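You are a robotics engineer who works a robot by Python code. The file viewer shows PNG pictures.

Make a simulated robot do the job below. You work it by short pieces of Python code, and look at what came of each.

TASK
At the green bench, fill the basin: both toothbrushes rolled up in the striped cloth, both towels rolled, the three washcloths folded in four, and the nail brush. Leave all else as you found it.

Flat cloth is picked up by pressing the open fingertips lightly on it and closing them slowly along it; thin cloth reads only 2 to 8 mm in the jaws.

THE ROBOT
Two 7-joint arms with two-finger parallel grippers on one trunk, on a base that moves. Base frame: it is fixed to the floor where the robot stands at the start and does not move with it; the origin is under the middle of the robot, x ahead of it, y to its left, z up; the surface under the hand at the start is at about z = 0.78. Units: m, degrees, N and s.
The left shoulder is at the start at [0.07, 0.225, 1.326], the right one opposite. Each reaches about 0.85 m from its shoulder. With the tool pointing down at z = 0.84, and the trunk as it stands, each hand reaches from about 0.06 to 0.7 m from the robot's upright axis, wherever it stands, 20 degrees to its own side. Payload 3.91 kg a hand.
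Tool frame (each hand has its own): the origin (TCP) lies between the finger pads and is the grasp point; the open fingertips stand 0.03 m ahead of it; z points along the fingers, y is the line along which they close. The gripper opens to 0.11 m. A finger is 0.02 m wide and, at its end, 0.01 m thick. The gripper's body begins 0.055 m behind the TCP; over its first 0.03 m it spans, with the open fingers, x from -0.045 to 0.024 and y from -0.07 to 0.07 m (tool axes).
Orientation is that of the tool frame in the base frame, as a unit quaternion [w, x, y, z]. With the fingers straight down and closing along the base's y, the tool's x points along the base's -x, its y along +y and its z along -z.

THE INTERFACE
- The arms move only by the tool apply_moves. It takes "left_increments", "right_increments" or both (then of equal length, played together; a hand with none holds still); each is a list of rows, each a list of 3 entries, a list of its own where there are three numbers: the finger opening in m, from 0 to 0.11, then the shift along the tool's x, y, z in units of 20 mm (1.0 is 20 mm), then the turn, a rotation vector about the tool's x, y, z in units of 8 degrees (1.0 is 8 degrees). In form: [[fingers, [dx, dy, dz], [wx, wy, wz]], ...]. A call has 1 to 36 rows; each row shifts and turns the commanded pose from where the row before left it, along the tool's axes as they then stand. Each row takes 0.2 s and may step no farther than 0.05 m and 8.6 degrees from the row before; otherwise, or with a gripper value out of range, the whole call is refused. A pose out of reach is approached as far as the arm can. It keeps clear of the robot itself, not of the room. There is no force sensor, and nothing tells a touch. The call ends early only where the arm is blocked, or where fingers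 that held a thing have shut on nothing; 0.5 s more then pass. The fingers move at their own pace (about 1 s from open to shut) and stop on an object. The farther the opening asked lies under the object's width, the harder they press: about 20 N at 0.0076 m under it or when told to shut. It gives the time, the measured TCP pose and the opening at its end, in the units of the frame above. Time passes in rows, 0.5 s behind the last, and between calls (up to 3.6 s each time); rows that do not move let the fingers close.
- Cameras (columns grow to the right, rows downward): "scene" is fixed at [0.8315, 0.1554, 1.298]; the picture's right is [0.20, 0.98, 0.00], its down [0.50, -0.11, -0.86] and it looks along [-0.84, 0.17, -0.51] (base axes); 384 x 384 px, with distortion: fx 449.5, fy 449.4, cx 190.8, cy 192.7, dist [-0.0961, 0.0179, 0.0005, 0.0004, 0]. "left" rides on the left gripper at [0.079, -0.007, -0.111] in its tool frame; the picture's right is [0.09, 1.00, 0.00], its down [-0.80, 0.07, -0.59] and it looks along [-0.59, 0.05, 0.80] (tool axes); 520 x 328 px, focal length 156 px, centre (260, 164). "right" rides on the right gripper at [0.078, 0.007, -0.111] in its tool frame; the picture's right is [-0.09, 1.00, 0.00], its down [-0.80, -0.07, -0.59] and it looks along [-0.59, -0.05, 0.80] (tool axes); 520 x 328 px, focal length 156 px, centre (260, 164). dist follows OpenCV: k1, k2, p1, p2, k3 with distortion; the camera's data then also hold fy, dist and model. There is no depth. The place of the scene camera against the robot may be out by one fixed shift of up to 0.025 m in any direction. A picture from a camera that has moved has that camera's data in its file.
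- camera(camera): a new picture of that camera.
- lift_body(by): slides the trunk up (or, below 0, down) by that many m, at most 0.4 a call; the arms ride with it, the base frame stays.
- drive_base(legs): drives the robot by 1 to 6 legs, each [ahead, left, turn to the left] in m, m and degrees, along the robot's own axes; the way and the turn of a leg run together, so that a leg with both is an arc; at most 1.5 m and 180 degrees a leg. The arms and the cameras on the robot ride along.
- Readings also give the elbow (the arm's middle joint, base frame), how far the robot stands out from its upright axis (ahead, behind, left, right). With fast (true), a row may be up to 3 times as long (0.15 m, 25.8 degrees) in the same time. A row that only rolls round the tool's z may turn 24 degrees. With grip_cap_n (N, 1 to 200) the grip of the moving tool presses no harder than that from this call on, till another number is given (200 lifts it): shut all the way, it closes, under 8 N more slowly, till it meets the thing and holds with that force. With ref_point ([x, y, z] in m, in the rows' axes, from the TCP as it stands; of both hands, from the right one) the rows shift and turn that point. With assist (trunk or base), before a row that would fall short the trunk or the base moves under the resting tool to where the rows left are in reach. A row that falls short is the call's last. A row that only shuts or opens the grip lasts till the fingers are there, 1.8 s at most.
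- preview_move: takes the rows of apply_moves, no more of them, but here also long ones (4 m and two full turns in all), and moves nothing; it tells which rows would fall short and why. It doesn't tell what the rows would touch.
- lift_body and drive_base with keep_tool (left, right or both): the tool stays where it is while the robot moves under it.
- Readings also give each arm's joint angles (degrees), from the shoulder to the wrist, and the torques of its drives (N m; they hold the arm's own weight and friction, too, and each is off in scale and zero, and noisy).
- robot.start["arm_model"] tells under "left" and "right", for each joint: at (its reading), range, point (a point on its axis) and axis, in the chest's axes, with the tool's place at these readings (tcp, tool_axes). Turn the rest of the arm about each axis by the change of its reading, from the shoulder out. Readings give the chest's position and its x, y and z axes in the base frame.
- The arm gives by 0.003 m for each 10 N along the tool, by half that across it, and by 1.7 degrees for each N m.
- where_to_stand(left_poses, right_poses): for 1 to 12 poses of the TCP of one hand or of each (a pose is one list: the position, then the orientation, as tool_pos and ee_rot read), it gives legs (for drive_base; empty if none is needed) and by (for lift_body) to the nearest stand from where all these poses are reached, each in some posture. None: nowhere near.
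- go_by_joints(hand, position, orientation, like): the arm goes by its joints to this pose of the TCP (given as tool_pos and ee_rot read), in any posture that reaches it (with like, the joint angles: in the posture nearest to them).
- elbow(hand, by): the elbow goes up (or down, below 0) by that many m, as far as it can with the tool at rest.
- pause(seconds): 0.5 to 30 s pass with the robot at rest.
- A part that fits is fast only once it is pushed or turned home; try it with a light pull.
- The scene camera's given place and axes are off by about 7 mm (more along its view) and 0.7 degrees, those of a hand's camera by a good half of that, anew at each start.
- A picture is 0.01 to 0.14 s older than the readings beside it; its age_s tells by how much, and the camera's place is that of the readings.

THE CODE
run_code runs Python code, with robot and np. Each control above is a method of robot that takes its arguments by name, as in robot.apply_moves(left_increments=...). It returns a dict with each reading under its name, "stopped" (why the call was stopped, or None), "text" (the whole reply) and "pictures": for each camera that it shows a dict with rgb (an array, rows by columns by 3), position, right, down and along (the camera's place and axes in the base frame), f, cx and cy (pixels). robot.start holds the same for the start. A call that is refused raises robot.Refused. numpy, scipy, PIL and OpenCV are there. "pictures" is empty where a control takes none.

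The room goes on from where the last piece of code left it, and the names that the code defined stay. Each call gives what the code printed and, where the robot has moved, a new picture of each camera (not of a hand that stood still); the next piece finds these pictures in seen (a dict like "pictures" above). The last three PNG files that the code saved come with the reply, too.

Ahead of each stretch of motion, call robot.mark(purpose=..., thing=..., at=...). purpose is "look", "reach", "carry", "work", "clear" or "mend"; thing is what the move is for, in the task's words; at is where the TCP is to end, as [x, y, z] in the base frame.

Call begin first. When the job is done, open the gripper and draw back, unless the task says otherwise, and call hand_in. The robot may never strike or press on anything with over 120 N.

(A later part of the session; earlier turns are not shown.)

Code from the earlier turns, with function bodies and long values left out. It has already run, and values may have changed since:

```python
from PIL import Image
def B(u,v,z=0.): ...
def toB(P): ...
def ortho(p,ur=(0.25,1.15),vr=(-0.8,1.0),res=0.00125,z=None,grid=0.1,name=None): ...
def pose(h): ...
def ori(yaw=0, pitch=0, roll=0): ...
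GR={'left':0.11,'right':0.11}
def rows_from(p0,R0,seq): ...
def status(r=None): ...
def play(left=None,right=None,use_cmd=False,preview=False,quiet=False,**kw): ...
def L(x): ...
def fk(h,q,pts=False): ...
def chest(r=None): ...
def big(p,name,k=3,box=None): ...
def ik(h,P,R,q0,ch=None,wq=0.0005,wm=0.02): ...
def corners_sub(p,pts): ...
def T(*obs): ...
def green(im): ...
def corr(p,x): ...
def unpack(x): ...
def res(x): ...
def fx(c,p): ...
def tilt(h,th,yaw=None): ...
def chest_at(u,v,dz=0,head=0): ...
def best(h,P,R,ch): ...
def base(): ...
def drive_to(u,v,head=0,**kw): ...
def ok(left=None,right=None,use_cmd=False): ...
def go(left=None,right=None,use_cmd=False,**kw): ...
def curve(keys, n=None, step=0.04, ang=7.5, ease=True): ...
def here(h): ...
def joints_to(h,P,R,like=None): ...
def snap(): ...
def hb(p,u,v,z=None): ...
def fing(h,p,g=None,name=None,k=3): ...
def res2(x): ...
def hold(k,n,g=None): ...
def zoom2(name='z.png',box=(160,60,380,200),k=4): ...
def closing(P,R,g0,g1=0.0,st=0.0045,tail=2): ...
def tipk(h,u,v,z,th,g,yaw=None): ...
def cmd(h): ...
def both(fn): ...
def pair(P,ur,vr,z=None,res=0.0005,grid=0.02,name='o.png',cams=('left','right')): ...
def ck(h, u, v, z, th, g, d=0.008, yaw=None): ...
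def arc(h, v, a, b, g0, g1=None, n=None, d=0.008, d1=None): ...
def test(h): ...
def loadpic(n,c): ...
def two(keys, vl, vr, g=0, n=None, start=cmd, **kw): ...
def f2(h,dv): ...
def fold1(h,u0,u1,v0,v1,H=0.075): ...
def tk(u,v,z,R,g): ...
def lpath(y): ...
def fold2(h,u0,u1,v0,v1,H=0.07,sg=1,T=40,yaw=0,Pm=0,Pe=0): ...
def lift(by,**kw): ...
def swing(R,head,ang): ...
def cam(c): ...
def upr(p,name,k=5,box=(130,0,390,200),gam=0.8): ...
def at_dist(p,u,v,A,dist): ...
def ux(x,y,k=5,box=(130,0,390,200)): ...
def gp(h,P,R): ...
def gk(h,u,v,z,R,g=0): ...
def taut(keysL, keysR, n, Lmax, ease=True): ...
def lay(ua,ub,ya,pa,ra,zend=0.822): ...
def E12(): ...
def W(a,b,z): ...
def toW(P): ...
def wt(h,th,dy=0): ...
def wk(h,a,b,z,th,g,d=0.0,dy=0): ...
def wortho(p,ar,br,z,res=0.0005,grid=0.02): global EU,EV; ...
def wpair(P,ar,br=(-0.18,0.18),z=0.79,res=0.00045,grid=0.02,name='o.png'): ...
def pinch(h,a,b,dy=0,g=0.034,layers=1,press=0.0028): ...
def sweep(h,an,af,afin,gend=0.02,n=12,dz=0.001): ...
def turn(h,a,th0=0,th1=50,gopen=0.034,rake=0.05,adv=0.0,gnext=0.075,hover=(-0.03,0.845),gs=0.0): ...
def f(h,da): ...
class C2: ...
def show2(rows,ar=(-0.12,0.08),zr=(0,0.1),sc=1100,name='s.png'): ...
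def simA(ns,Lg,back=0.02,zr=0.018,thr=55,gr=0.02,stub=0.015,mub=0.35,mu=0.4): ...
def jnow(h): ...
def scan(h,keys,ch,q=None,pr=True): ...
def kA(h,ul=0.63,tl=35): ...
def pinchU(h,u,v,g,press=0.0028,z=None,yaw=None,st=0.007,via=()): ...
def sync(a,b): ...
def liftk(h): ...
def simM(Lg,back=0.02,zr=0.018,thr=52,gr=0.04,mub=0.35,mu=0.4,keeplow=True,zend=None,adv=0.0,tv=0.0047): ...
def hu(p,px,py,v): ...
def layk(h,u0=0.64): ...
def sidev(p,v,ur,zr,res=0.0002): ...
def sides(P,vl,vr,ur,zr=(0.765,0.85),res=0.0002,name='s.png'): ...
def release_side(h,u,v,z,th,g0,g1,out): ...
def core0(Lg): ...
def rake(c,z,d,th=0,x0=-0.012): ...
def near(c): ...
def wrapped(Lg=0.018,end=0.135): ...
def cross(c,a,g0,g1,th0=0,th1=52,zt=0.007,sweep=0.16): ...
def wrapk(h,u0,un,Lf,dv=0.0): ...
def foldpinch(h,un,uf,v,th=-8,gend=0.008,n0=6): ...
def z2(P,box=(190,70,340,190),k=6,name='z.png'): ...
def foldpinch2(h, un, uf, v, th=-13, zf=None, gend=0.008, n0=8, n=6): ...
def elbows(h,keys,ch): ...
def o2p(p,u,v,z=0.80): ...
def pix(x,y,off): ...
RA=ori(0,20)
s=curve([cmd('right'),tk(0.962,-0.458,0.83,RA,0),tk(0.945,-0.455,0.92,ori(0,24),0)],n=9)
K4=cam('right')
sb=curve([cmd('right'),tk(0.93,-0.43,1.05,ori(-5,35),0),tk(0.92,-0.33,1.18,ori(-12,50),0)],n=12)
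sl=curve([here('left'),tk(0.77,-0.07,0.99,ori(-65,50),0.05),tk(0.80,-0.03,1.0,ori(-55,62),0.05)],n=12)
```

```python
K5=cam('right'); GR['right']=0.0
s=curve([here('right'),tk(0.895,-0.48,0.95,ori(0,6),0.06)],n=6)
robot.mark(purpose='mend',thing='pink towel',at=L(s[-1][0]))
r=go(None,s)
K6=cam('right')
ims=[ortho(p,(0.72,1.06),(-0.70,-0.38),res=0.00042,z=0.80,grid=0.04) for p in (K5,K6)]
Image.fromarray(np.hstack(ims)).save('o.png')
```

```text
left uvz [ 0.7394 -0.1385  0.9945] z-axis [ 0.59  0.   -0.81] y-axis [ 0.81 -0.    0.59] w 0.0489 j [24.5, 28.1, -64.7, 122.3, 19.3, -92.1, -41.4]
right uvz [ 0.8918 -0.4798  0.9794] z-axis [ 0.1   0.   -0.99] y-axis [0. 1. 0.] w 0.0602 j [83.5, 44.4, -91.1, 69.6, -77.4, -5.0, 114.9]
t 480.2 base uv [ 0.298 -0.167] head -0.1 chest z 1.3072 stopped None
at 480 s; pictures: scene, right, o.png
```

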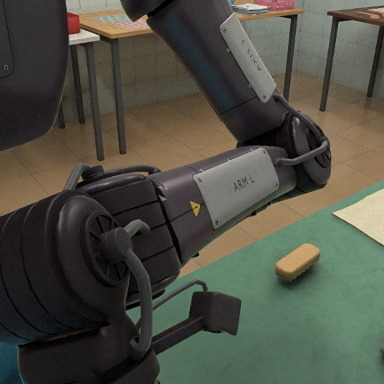

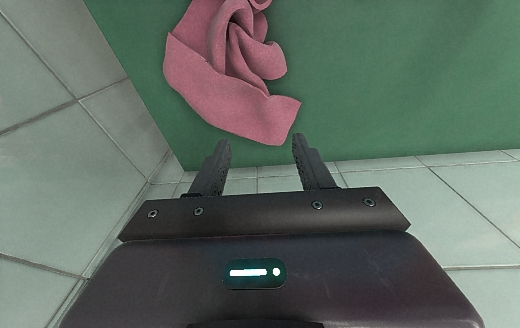

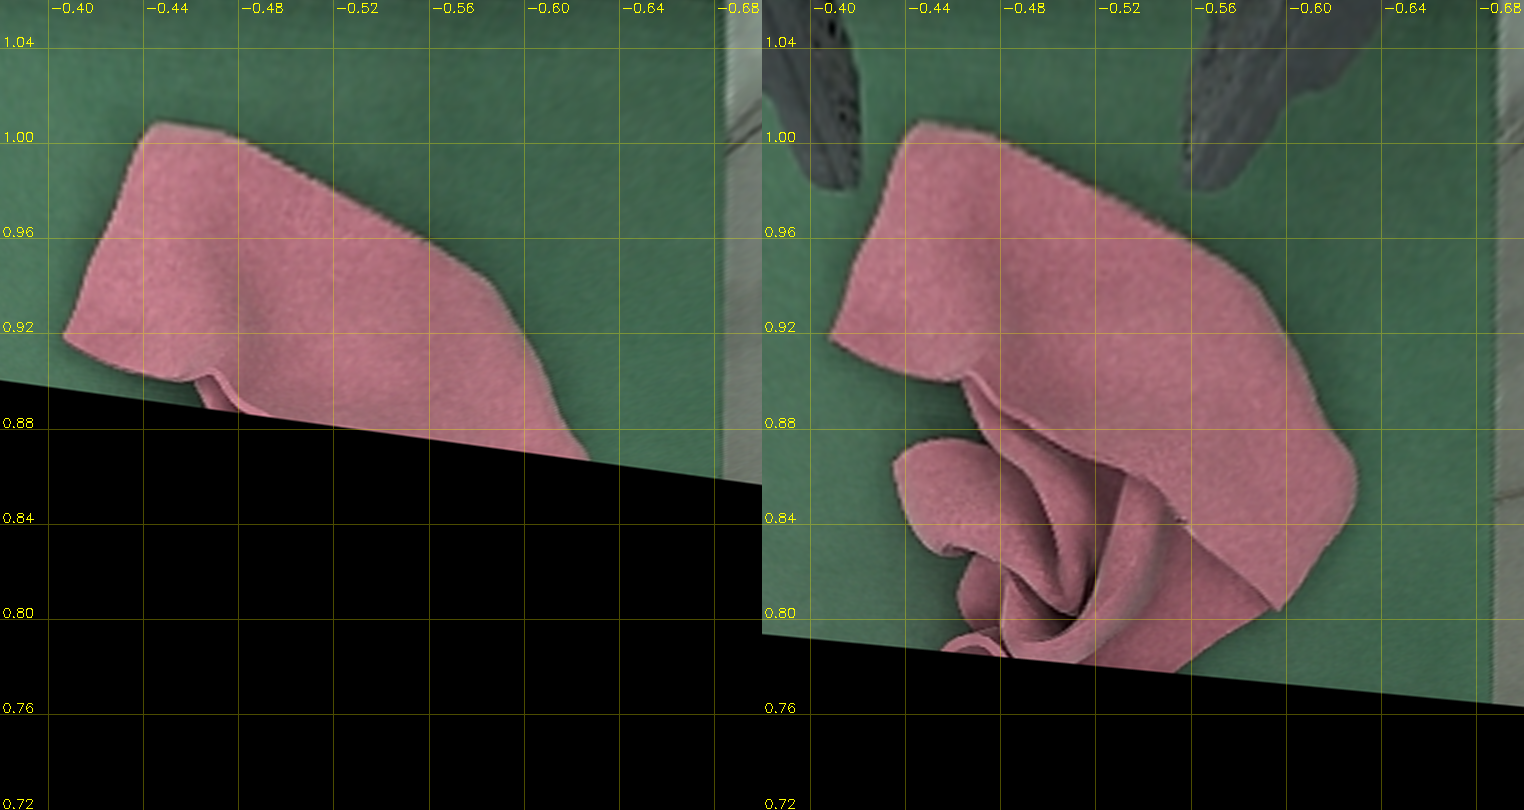

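```python
e1=np.array([0.93,-0.37]); e2=np.array([-0.37,-0.93]); A0=np.array([0.924,-0.404]); cpt=A0+0.039*e1+0.015*e2
RB=ori(68,0)
robot.mark(purpose='mend',thing='pink towel',at=L(B(*cpt,0.815)))
print(scan('right',[tk(*cpt,0.783,RB,0)],chest_at(0.298,-0.167,-0.125)))
s=curve([here('right'),tk(0.935,-0.44,0.935,ori(55,3),0.052),tk(*cpt,0.945,RB,0.05)])
print(len(s),ok(None,s))
```

```text
right [ 0.95 -0.43  0.81] [  84.    8. -136.   23.  -61.   39.   50.] 0.0001 0.0 11.1
(np.float64(7.064079574412081e-05), np.float64(11.108925816381202))
12 True
at 480 s; pictures: scene
```

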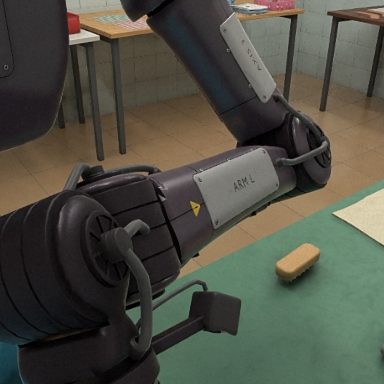

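```python
RB=swing(ori(68,0),-22,2.5)
s=curve([here('right'),tk(0.925,-0.445,0.952,ori(45,4),0.052),tk(*cpt,0.955,RB,0.05)])
sl=curve([here('left'),tipk('left',0.76,-0.11,1.02,38,0.05)],n=len(s))
r=go(sl,s); lift(-0.115)
K7=cam('right'); ims=[ortho(p,(0.86,1.04),(-0.54,-0.38),res=0.00025,z=0.786,grid=0.02) for p in (K6,K7)]
Image.fromarray(np.hstack(ims)).save('o.png')
```

```text
left uvz [ 0.7407 -0.1091  1.043 ] z-axis [ 0.61 -0.   -0.79] y-axis [ 0.79 -0.    0.61] w 0.0489 j [22.0, 30.2, -56.8, 129.8, 19.2, -96.2, -47.3]
right uvz [ 0.953  -0.4316  0.9853] z-axis [ 0.04 -0.02 -1.  ] y-axis [-0.93  0.37 -0.04] w 0.0513 j [93.3, 20.1, -117.2, 43.1, -71.8, 18.9, 47.6]
t 483.6 base uv [ 0.298 -0.167] head -0.1 chest z 1.3079 stopped None
left uvz [ 0.7403 -0.1099  0.9294] z-axis [ 0.61 -0.   -0.79] y-axis [ 0.79 -0.    0.61] w 0.0489 j [22.7, 30.2, -57.5, 129.8, 20.5, -96.5, -48.1]
right uvz [ 0.9534 -0.4315  0.8717] z-axis [ 0.04 -0.02 -1.  ] y-axis [-0.93  0.37 -0.04] w 0.0513 j [93.8, 19.8, -118.5, 43.1, -71.2, 20.1, 48.2]
t 485.6 base uv [ 0.298 -0.167] head -0.1 chest z 1.1925 stopped None
at 486 s; pictures: scene, right, left, o.png
```

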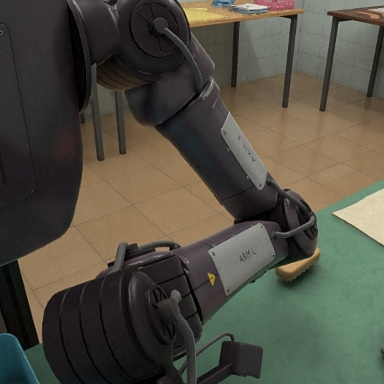

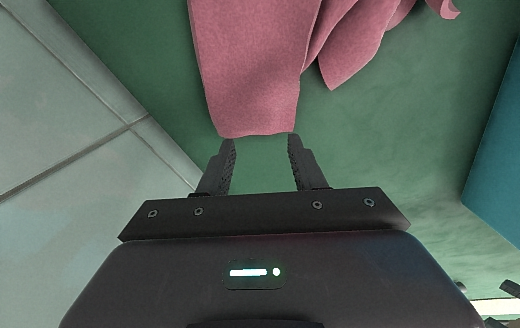

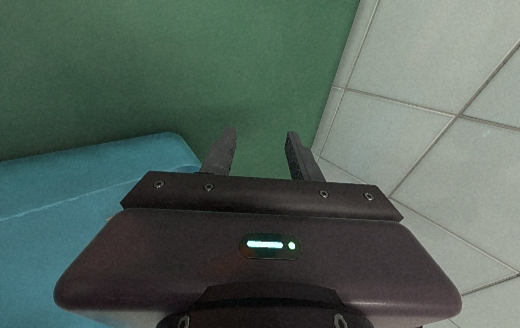

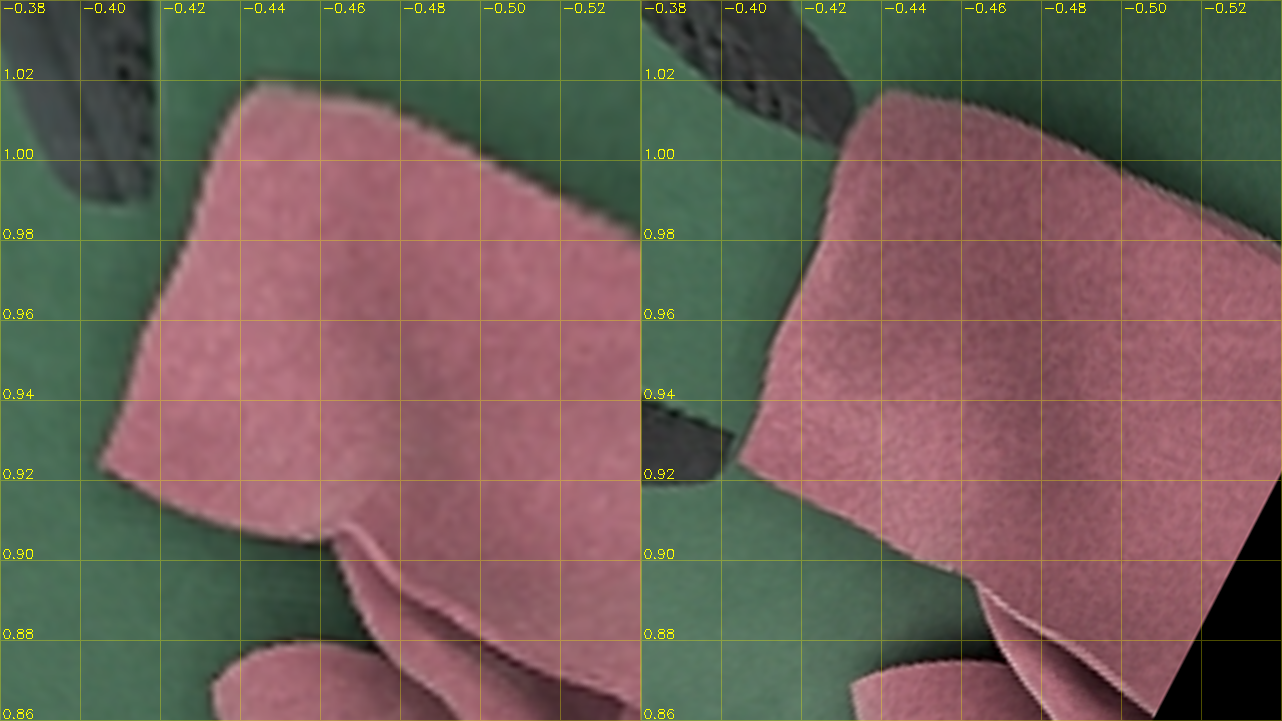

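```python
e1=np.array([0.94,-0.34]); e2=np.array([-0.34,-0.94]); A0=np.array([0.924,-0.405]); cpt=A0+0.042*e1+0.017*e2; g=0.054
s=curve([here('right'),tk(*cpt,0.81,RB,g),tk(*cpt,0.783,RB,g)],n=6); s+=hold(s[-1],1)+closing(*s[-1],st=0.007,tail=2)
robot.mark(purpose='reach',thing='pink towel',at=L(s[-1][0]))
r=go(None,s)
K4=cam('right'); big(K4,'a.png',6,(150,40,370,190))
```

```text
left uvz [ 0.7404 -0.1092  0.9285] z-axis [ 0.61 -0.   -0.79] y-axis [0.79 0.   0.61] w 0.0489 j [22.5, 30.1, -57.3, 129.5, 20.6, -96.4, -48.4]
right uvz [ 0.9584 -0.4348  0.8153] z-axis [ 0.04 -0.02 -1.  ] y-axis [-0.92  0.38 -0.05] w 0.0135 j [86.1, 14.6, -120.6, 32.0, -66.5, 21.8, 46.2]
t 491.1 base uv [ 0.298 -0.167] head -0.1 chest z 1.1925 stopped None
at 491 s; pictures: scene, right, a.png
```

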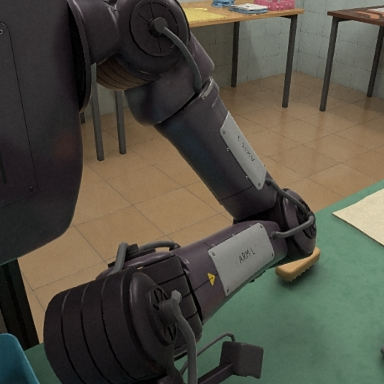

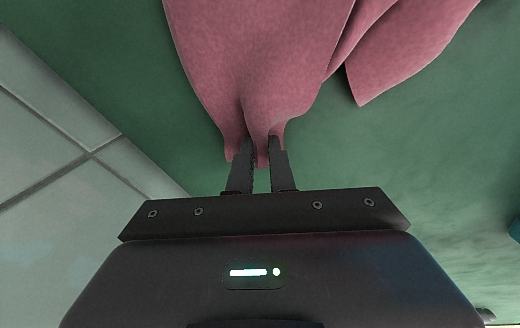

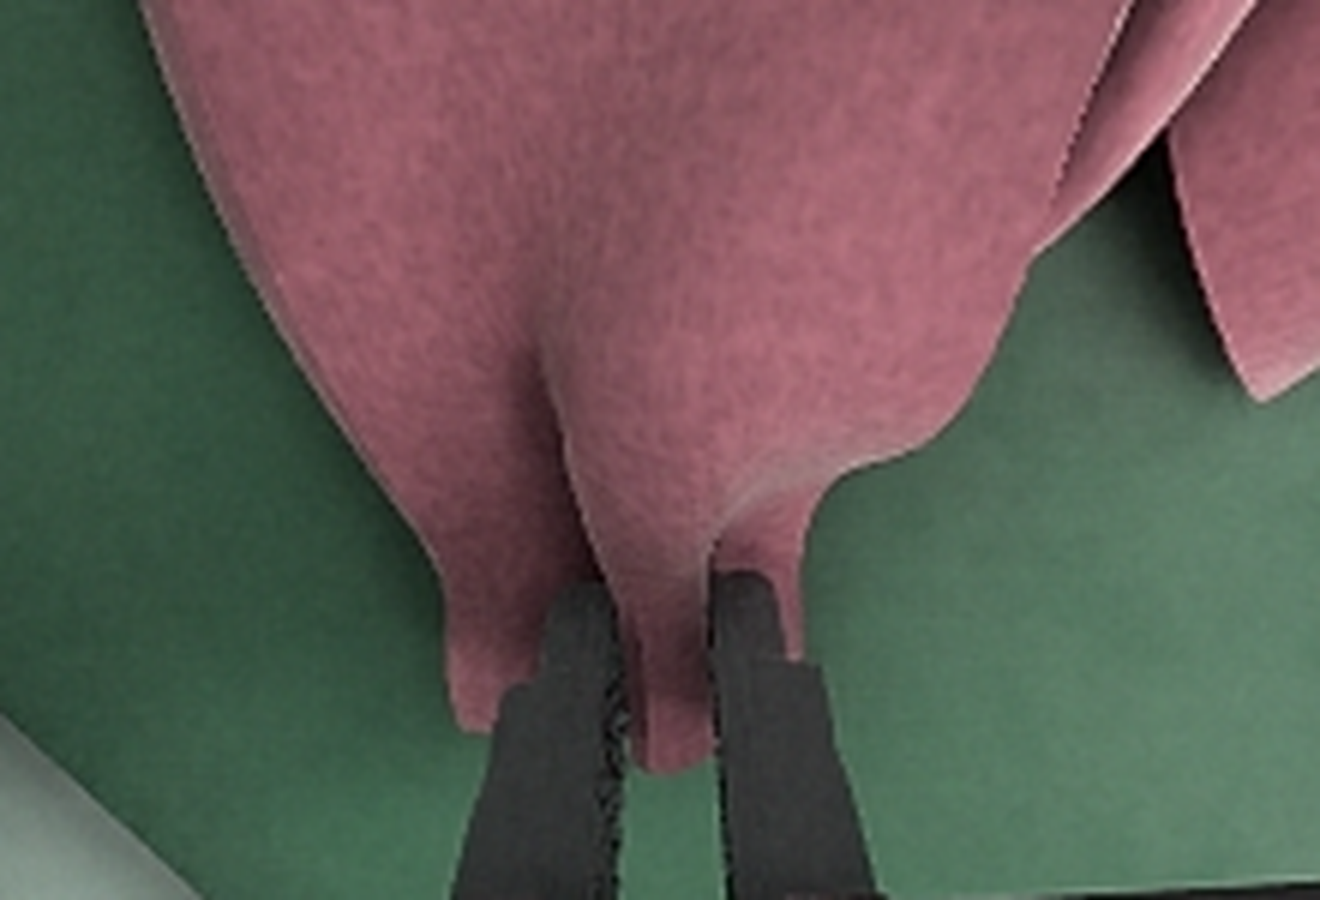

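```python
s=curve([cmd('right'),tk(0.952,-0.435,0.83,swing(ori(66,0),-22,4),0),tk(0.935,-0.435,0.92,swing(ori(48,0),0,14),0)],n=8)
robot.mark(purpose='work',thing='pink towel',at=L(B(0.92,-0.33,1.2)))
r=go(None,s,use_cmd=True)
K4=cam('right'); big(K4,'a.png',5,(120,0,400,190))
```

```text
left uvz [ 0.7409 -0.1098  0.9283] z-axis [ 0.61 -0.   -0.79] y-axis [ 0.79 -0.    0.61] w 0.0489 j [22.5, 30.2, -57.4, 129.6, 20.6, -96.4, -48.3]
right uvz [ 0.9274 -0.4355  0.9474] z-axis [ 0.24 -0.   -0.97] y-axis [-0.72  0.67 -0.18] w 0.0103 j [101.1, 40.3, -106.0, 75.5, -71.9, 2.0, 77.7]
t 493.8 base uv [ 0.298 -0.167] head -0.1 chest z 1.1925 stopped None
at 494 s; pictures: scene, right, a.png
```

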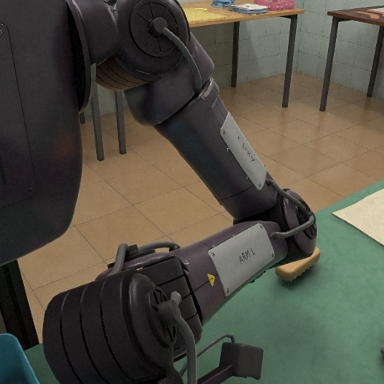

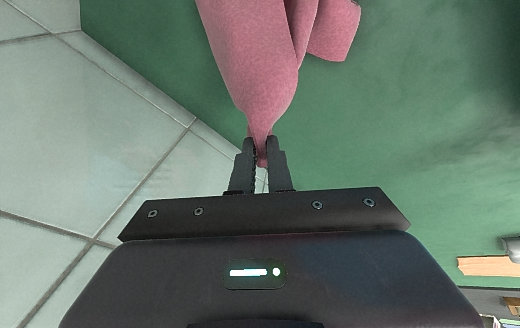

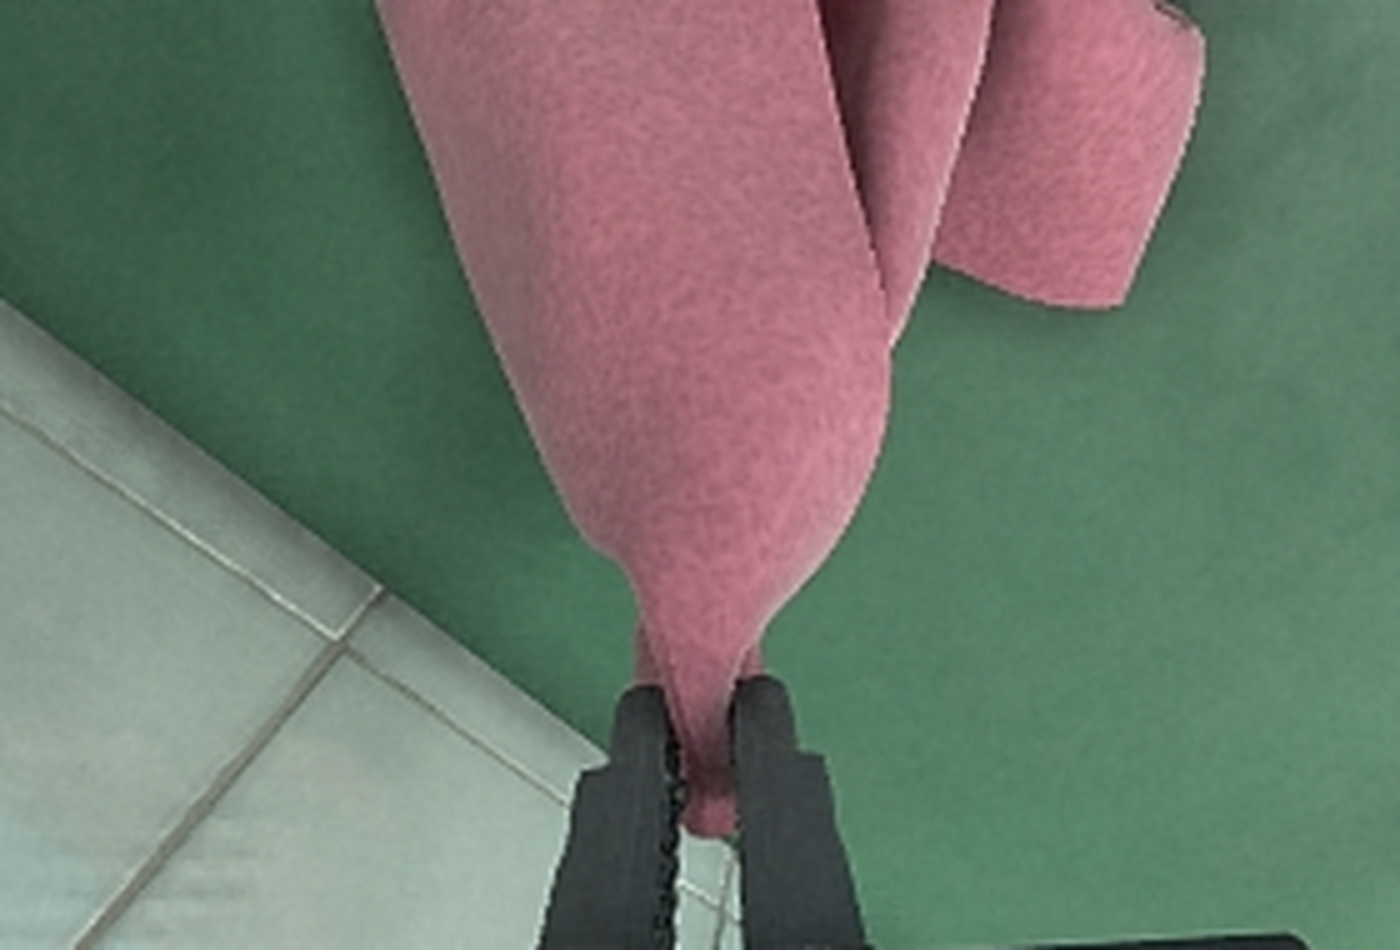

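```python
robot.mark(purpose='work',thing='pink towel',at=L(B(0.92,-0.33,1.27)))
lift(0.2)
s=curve([here('right'),tk(0.93,-0.40,1.19,ori(15,30),0),tk(0.92,-0.31,1.265,ori(-15,42),0)])
print(len(s),ok(None,s))
r=go(None,s)
K4={c:cam(c) for c in ('left','right')}
```

```text
left uvz [ 0.7411 -0.1103  1.1274] z-axis [ 0.61 -0.   -0.79] y-axis [0.79 0.   0.61] w 0.0489 j [22.6, 30.4, -57.7, 129.7, 20.6, -96.3, -48.0]
right uvz [ 0.9284 -0.4357  1.1468] z-axis [ 0.24  0.   -0.97] y-axis [-0.72  0.67 -0.18] w 0.01 j [101.4, 40.3, -106.5, 75.6, -71.7, 2.2, 77.9]
t 496.8 base uv [ 0.298 -0.167] head -0.1 chest z 1.3921 stopped None
12 True
left uvz [ 0.7409 -0.1102  1.128 ] z-axis [ 0.61 -0.   -0.79] y-axis [0.79 0.   0.61] w 0.0489 j [22.7, 30.2, -57.6, 129.6, 20.6, -96.5, -48.1]
right uvz [ 0.9011 -0.3043  1.2881] z-axis [ 0.64 -0.18 -0.74] y-axis [ 0.26  0.96 -0.  ] w 0.0078 j [113.9, 29.3, -99.9, 99.0, -84.2, -21.2, 173.3]
t 500.7 base uv [ 0.298 -0.167] head -0.1 chest z 1.3922 stopped None
at 502 s; pictures: scene, right, left
```

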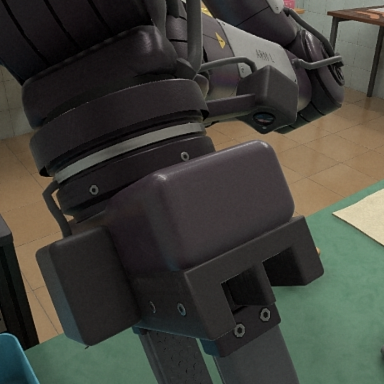

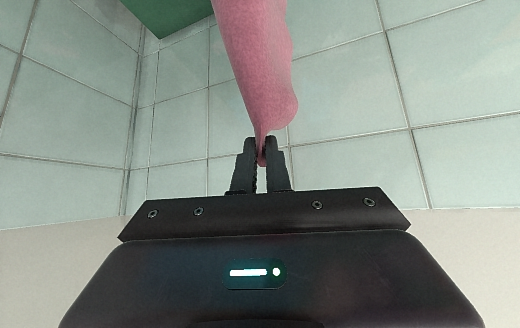

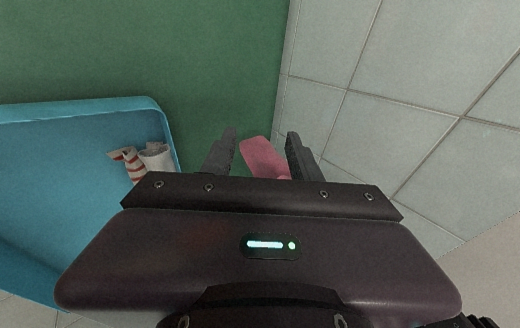

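```python
robot.mark(purpose='carry',thing='pink towel',at=L(B(0.81,-0.12,1.28)))
r=drive_to(0.19,0.025,0)
for yaw,pit,p in ((-55,70,(0.72,0.03,1.06)),(-65,70,(0.74,0.04,1.06)),(-45,72,(0.70,0.02,1.06)),(-75,65,(0.77,0.05,1.06))):
    s=curve([here('left'),tk(*p,ori(yaw,pit),0.05)]); print(yaw,len(s),ok(s,None)); scan('left',s[-1:],chest())
```

```text
left uvz [0.6338 0.0825 1.1284] z-axis [ 0.61 -0.   -0.79] y-axis [ 0.79 -0.    0.61] w 0.0489 j [22.8, 30.4, -57.7, 129.7, 20.5, -96.4, -47.9]
right uvz [ 0.7932 -0.1117  1.2885] z-axis [ 0.65 -0.18 -0.74] y-axis [ 0.26  0.96 -0.  ] w 0.0078 j [113.9, 29.3, -99.9, 99.0, -84.2, -21.2, 173.3]
t 504.9 base uv [0.194 0.026] head 0.1 chest z 1.3922 stopped None
-55 13 True
   left [0.7  0.05 1.07] [  8.  34. -29. 106. -32.  -8.  33.] 0.0 0.0 37.9
PREVIEW: left hand would fall short: row 5, 6, 7, 8, 9, 10, 11, 12, 13 (row 5: the arm would meet the robot's body; short by 0.006 m and 4.0 degrees; another posture of the arm reaches the last pose; with assist the robot looks for a place from which the rows are in reach)
-65 13 False
   left [0.73 0.07 1.07] [ 20.  37. -33.  95. -41.   4.  34.] 0.0 0.0 42.9
-45 13 True
   left [0.68 0.04 1.07] [  5.  39. -41. 114.  -9. -15.  33.] 0.0 0.0 30.4
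PREVIEW: left hand would fall short: row 5, 6, 7, 8, 9, 10, 11, 12 (row 5: the arm would meet the robot's body; short by 0.014 m and 7.0 degrees; another posture of the arm reaches the last pose; with assist the robot looks for a place from which the rows are in reach)
-75 12 False
   left [0.76 0.08 1.07] [ 42.  39. -51.  81. -46.  17.  36.] 0.0001 0.0 37.5
at 507 s; pictures: scene, right, left
```

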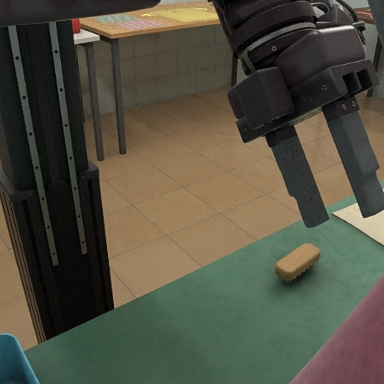

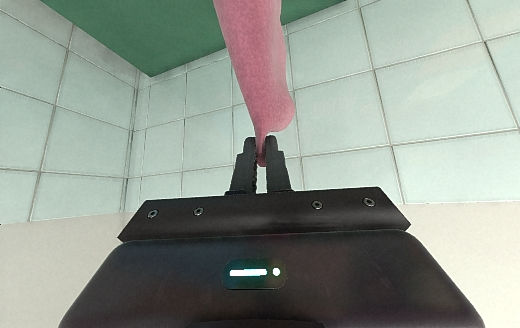

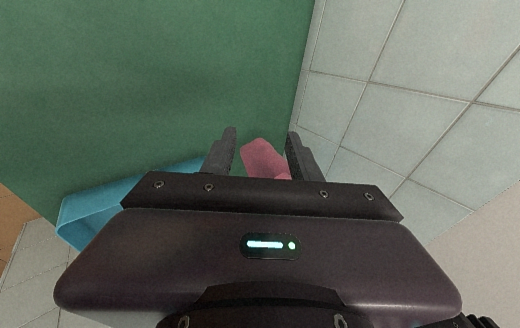

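```python
s=curve([here('left'),tk(0.69,0.03,1.05,ori(-48,72),0.05)])
robot.mark(purpose='reach',thing='pink towel',at=L(s[-1][0]))
r=go(s,None)
M1=cam('left'); big(M1,'a.png',4,(120,0,400,200))
```

```text
left uvz [0.6702 0.0518 1.0611] z-axis [ 0.63 -0.7  -0.33] y-axis [0.75 0.66 0.03] w 0.0489 j [-12.3, 10.1, -8.1, 112.8, -41.5, -21.1, 10.9]
right uvz [ 0.7938 -0.1136  1.288 ] z-axis [ 0.64 -0.18 -0.74] y-axis [ 0.26  0.96 -0.  ] w 0.0078 j [113.9, 29.3, -99.9, 98.9, -84.2, -21.2, 173.2]
t 512.7 base uv [0.194 0.026] head 0.1 chest z 1.3921 stopped None
at 513 s; pictures: scene, left, a.png
```

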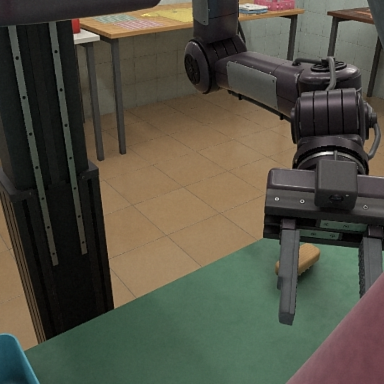

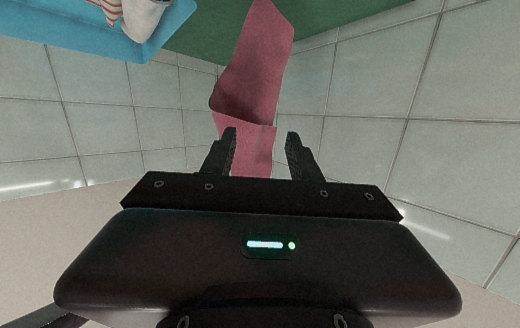

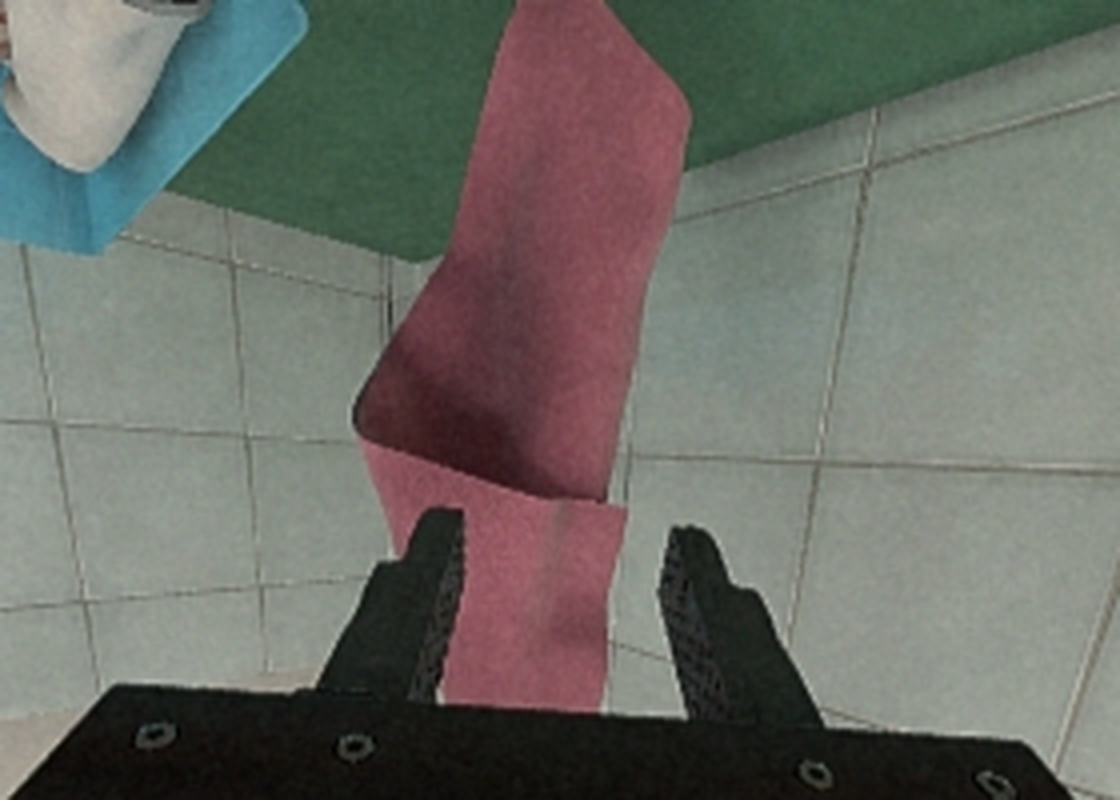

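```python
s=curve([here('right'),tk(0.812,-0.118,1.266,tilt('right',45,80),0)])
print(len(s))
robot.mark(purpose='work',thing='pink towel',at=L(s[-1][0]))
r=go(None,s)
M1=cam('left'); big(M1,'a.png',4,(120,0,400,200))
```

```text
16
left uvz [0.67   0.0517 1.0608] z-axis [ 0.63 -0.7  -0.33] y-axis [0.75 0.66 0.03] w 0.0489 j [-12.3, 10.2, -8.1, 112.7, -41.4, -21.2, 10.8]
right uvz [ 0.7904 -0.1188  1.2877] z-axis [ 0.71  0.   -0.71] y-axis [-0.69  0.18 -0.7 ] w 0.0073 j [126.3, 37.2, -116.1, 109.4, -61.9, -16.9, 79.7]
t 518.0 base uv [0.194 0.026] head 0.1 chest z 1.3923 stopped None
at 519 s; pictures: scene, right, a.png
```

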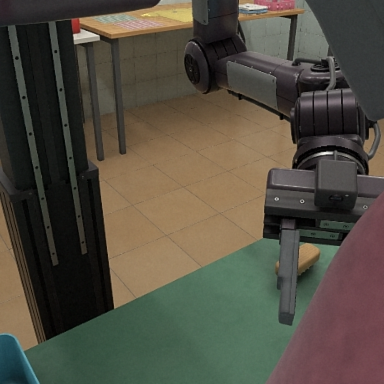

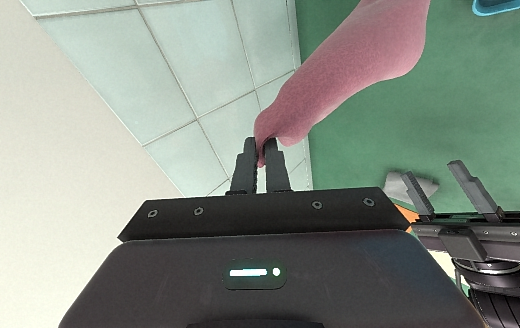

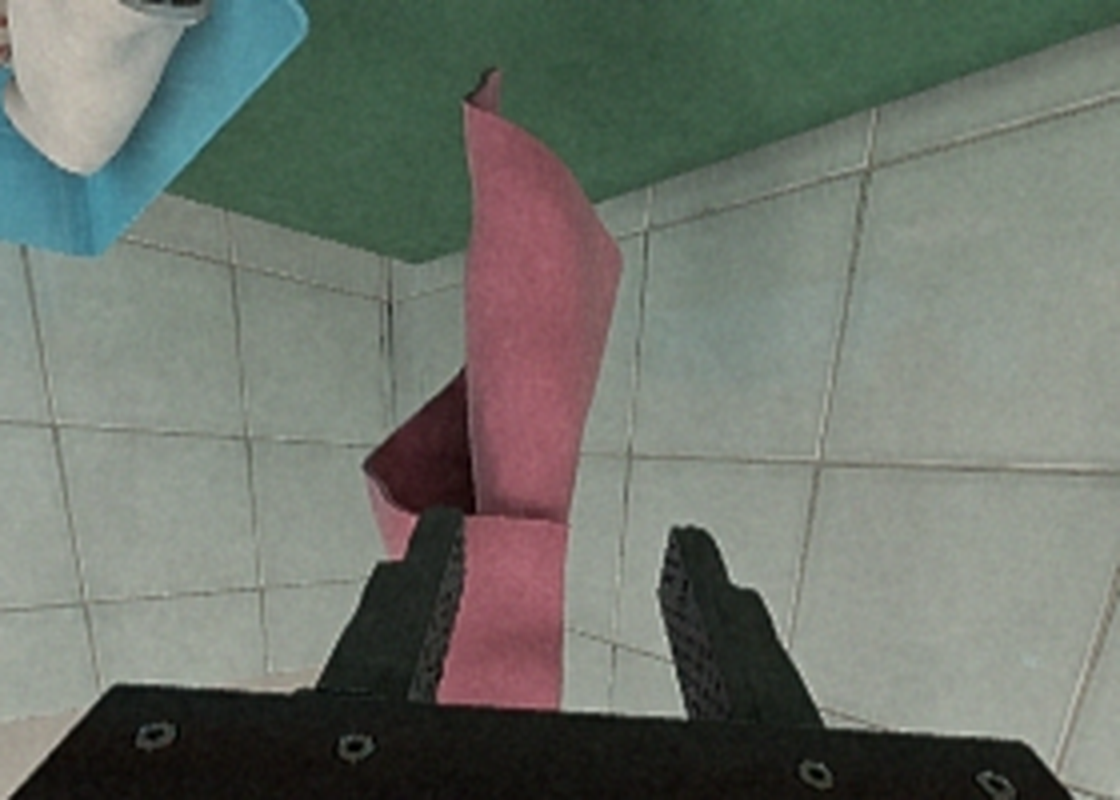

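```python
s=curve([here('left'),tk(0.765,0.035,1.05,ori(-74,72),0.05)])
print(ok(s,None))
robot.mark(purpose='reach',thing='pink towel',at=L(s[-1][0]))
r=go(s,None)
M2=cam('left'); big(M2,'a.png',4,(120,0,400,200))
```

```text
True
left uvz [0.7568 0.0631 1.0591] z-axis [ 0.27 -0.91 -0.31] y-axis [0.96 0.28 0.  ] w 0.0489 j [23.4, 17.3, -12.5, 74.8, -69.5, -0.6, 12.3]
right uvz [ 0.7899 -0.1182  1.288 ] z-axis [ 0.71  0.   -0.7 ] y-axis [-0.69  0.18 -0.7 ] w 0.0073 j [126.4, 37.4, -116.0, 109.8, -62.1, -17.0, 80.1]
t 520.2 base uv [0.194 0.026] head 0.1 chest z 1.3923 stopped None
at 521 s; pictures: scene, left, a.png
```

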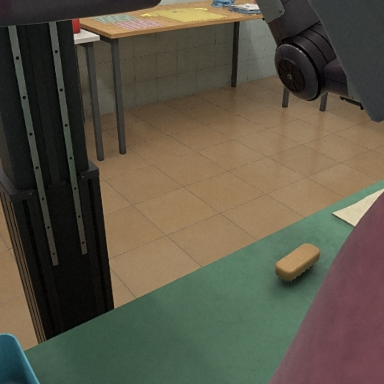

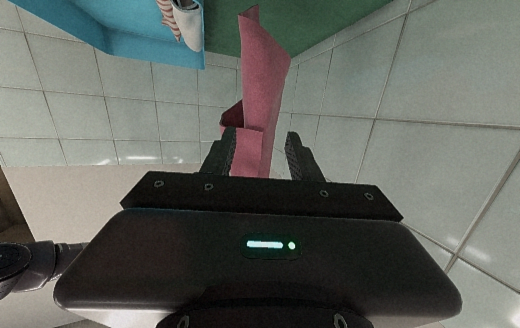

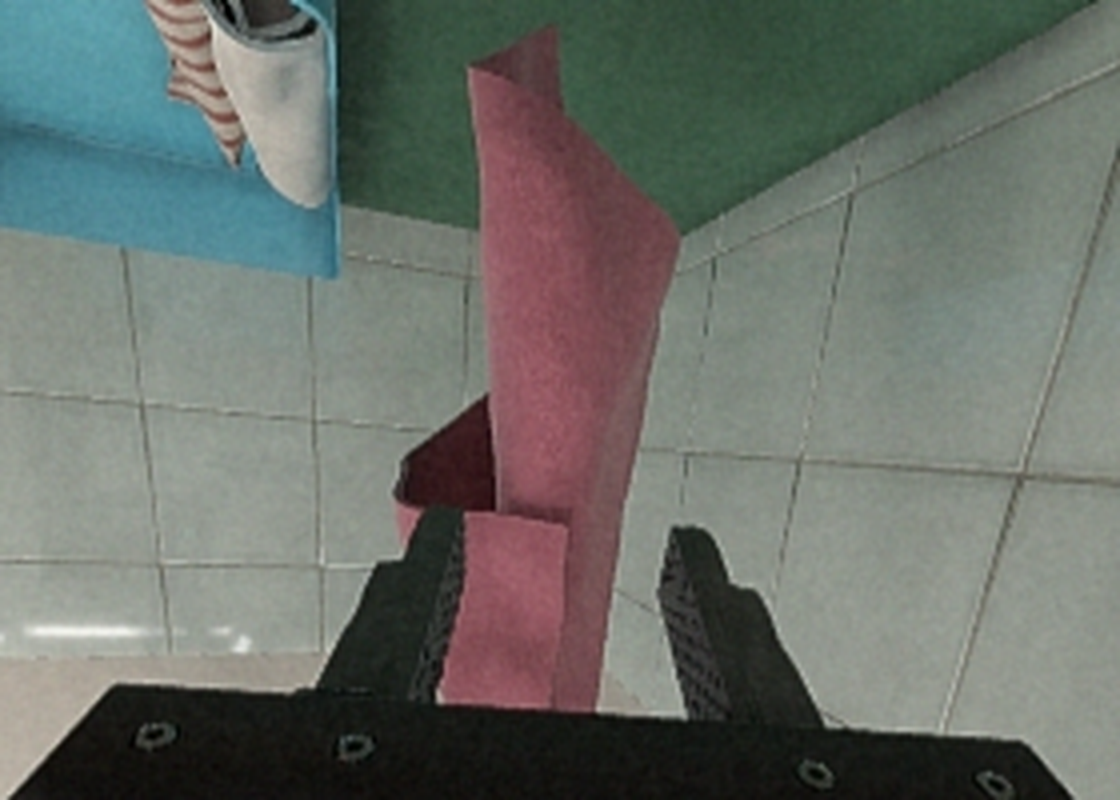

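```python
f4=lambda x,y:(120+x/4-0.5,y/4-0.5)
XB=T((M1,*f4(567,524)),(M2,*f4(567,525)))
XC=T((M1,*f4(622,262)),(M2,*f4(680,238)))
XD=T((M1,*f4(495,68)),(M2,*f4(555,28)))
XE=T((M1,*f4(465,103)),(M2,*f4(470,67)))
XF=T((M1,*f4(364,467)),(M2,*f4(403,462)))
XG=T((M1,*f4(468,368)),(M2,*f4(490,395)))
print(toB(M1['position']),toB(M2['position']))
def zz(p,box,k): 
    im=np.array(Image.fromarray(p['rgb']).crop(box).resize(((box[2]-box[0])*k,(box[3]-box[1])*k),Image.LANCZOS)); return (255*(im/255.)**0.7).astype(np.uint8)
Image.fromarray(np.hstack([zz(M1,(200,80,290,185),9),zz(M2,(200,80,290,185),9)])).save('a.png')
K8=cam('right'); big(K8,'b.png',4,(230,0,480,200))
```

```text
[ 0.8086 -0.0951  1.0576] [array([ 0. , -0.2]), array([-0. ,  0.2])]
[ 0.8582 -0.1148  0.9254] [array([-0.2,  1.4]), array([ 0.2, -1.7])]
[ 0.8051 -0.1589  0.8439] [array([0. , 0.1]), array([-0. , -0.1])]
[ 0.7614 -0.1208  0.8844] [array([ 0. , -0.3]), array([-0. ,  0.3])]
[ 0.7403 -0.1842  1.036 ] [array([0.1, 0.6]), array([-0. , -0.6])]
[ 0.7767 -0.1379  0.9929] [array([0.5, 4.7]), array([-0.6, -4.9])]
[0.57862746 0.14559467 1.03015153] [0.71369355 0.18569831 1.02498042]
at 522 s; pictures: a.png, b.png
```

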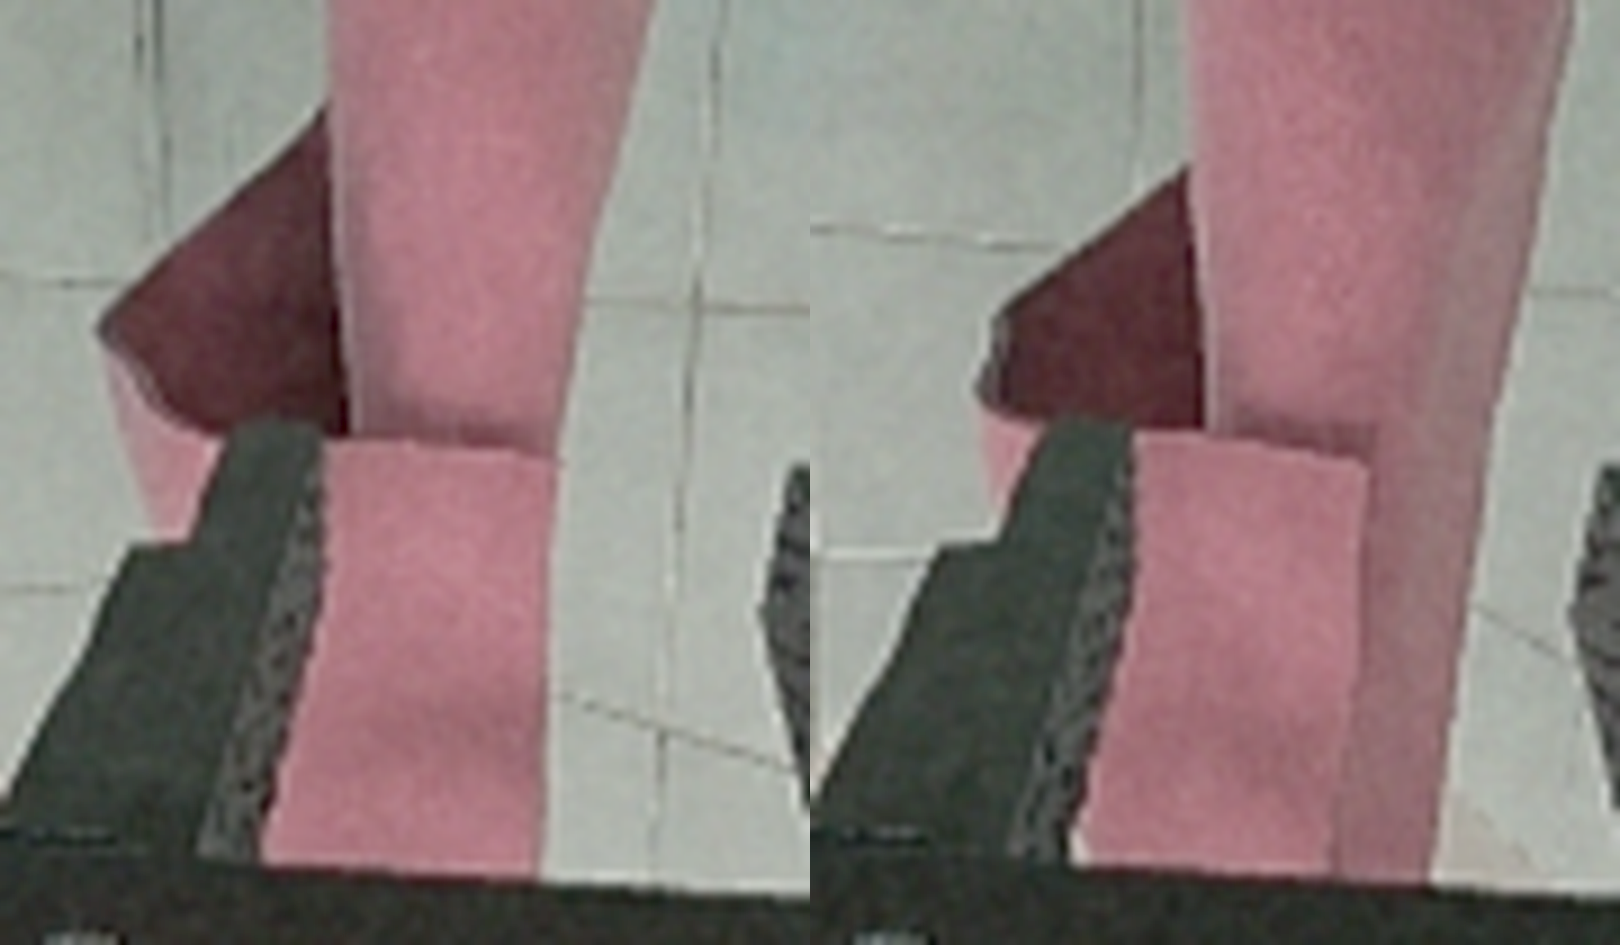

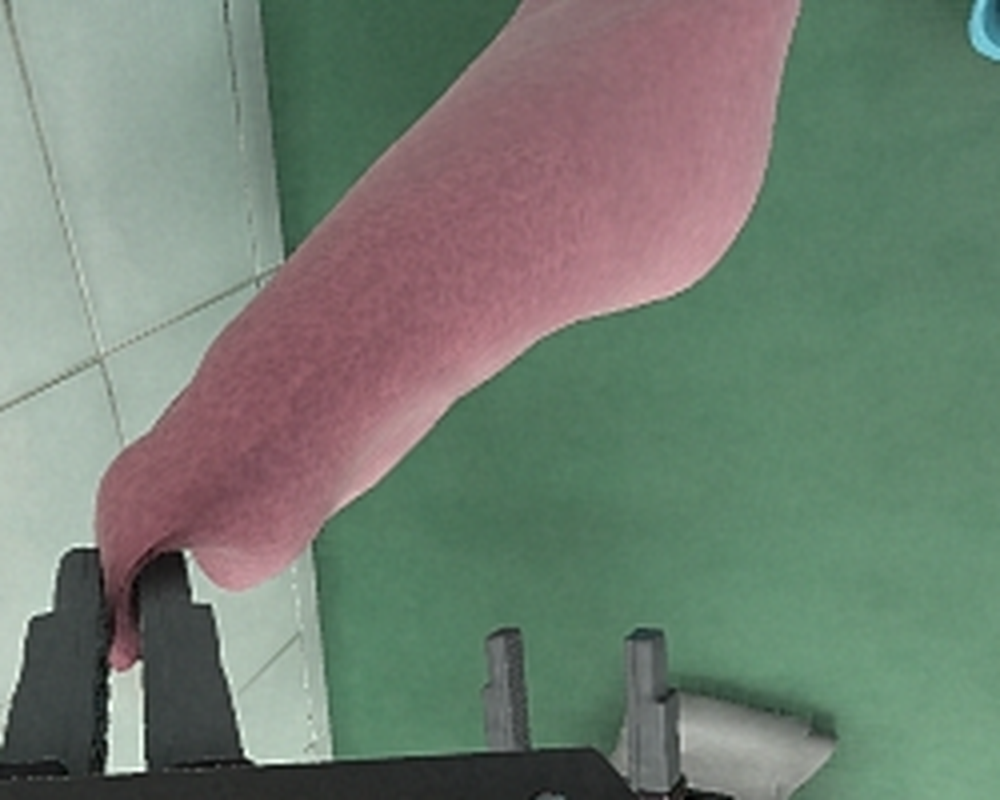

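```python
s=curve([here('right'),tk(0.812,-0.118,1.266,ori(68,44),0)])
print(len(s))
robot.mark(purpose='work',thing='pink towel',at=L(s[-1][0]))
r=go(None,s)
M3=cam('left'); big(M3,'a.png',4,(120,0,400,200)); K8=cam('right')
```

```text
9
left uvz [0.7572 0.0622 1.0591] z-axis [ 0.27 -0.91 -0.31] y-axis [ 0.96  0.28 -0.  ] w 0.0489 j [23.5, 17.3, -12.6, 74.6, -69.5, -0.6, 12.2]
right uvz [ 0.8044 -0.1379  1.2874] z-axis [ 0.26  0.64 -0.72] y-axis [-0.93  0.37 -0.  ] w 0.0054 j [112.6, 51.0, -106.5, 87.6, -48.5, 33.0, 74.1]
t 524.0 base uv [0.194 0.026] head 0.1 chest z 1.3928 stopped None
at 526 s; pictures: scene, right, a.png
```

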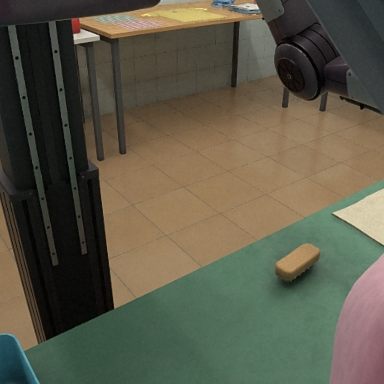

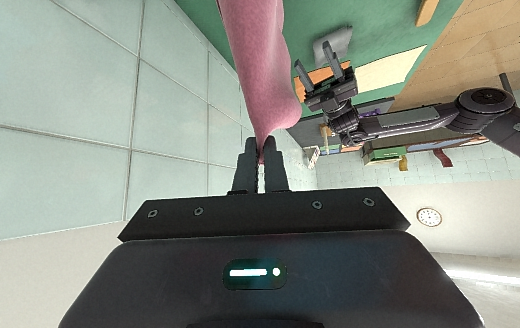

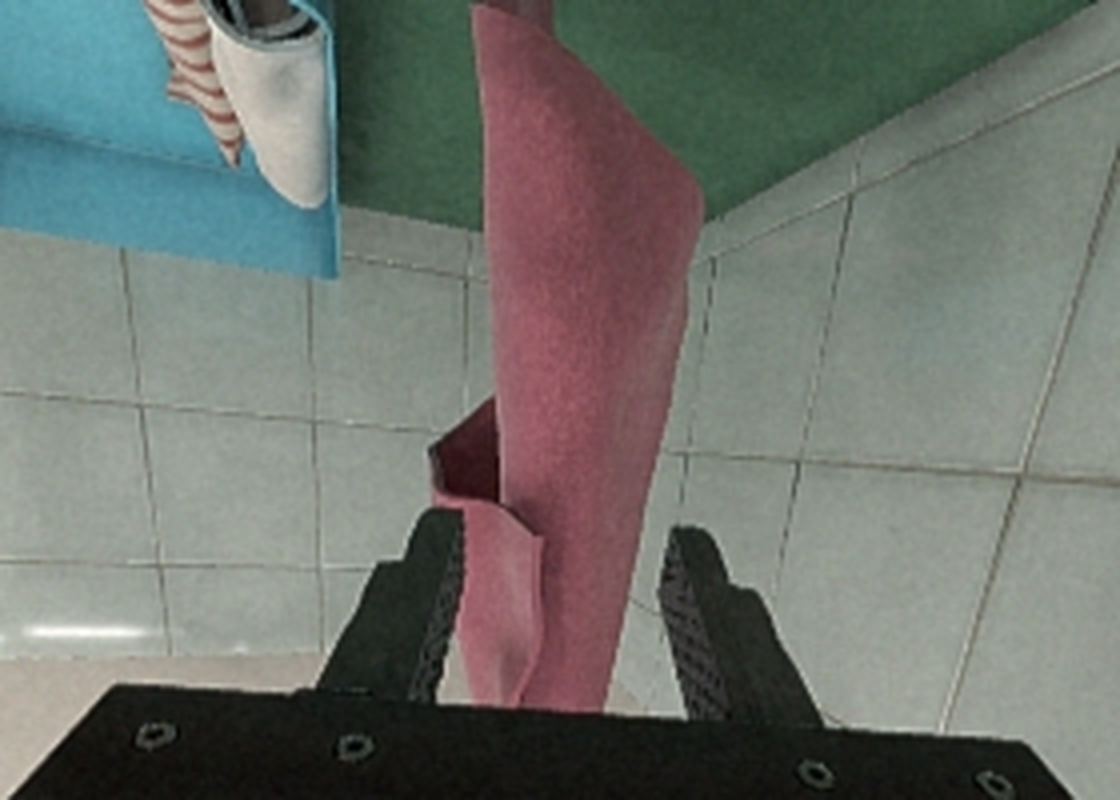

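```python
s=curve([here('left'),tk(0.812,0.0,1.062,ori(-88,70),0.04)])
print(ok(s,None))
robot.mark(purpose='reach',thing='pink towel',at=L(s[-1][0]))
r=go(s,None)
M4=cam('left'); Image.fromarray(np.hstack([zz(M3,(205,80,295,185),9),zz(M4,(205,80,295,185),9)])).save('a.png')
```

```text
True
left uvz [0.8113 0.0279 1.0722] z-axis [ 0.03 -0.94 -0.34] y-axis [1.   0.04 0.  ] w 0.04 j [55.9, 13.6, -41.5, 36.2, -73.9, 21.3, 3.3]
right uvz [ 0.8047 -0.1377  1.287 ] z-axis [ 0.26  0.64 -0.72] y-axis [-0.93  0.37  0.  ] w 0.0054 j [112.6, 51.0, -106.4, 87.6, -48.6, 33.1, 74.3]
t 532.4 base uv [0.194 0.026] head 0.1 chest z 1.3921 stopped None
at 533 s; pictures: scene, left, a.png
```

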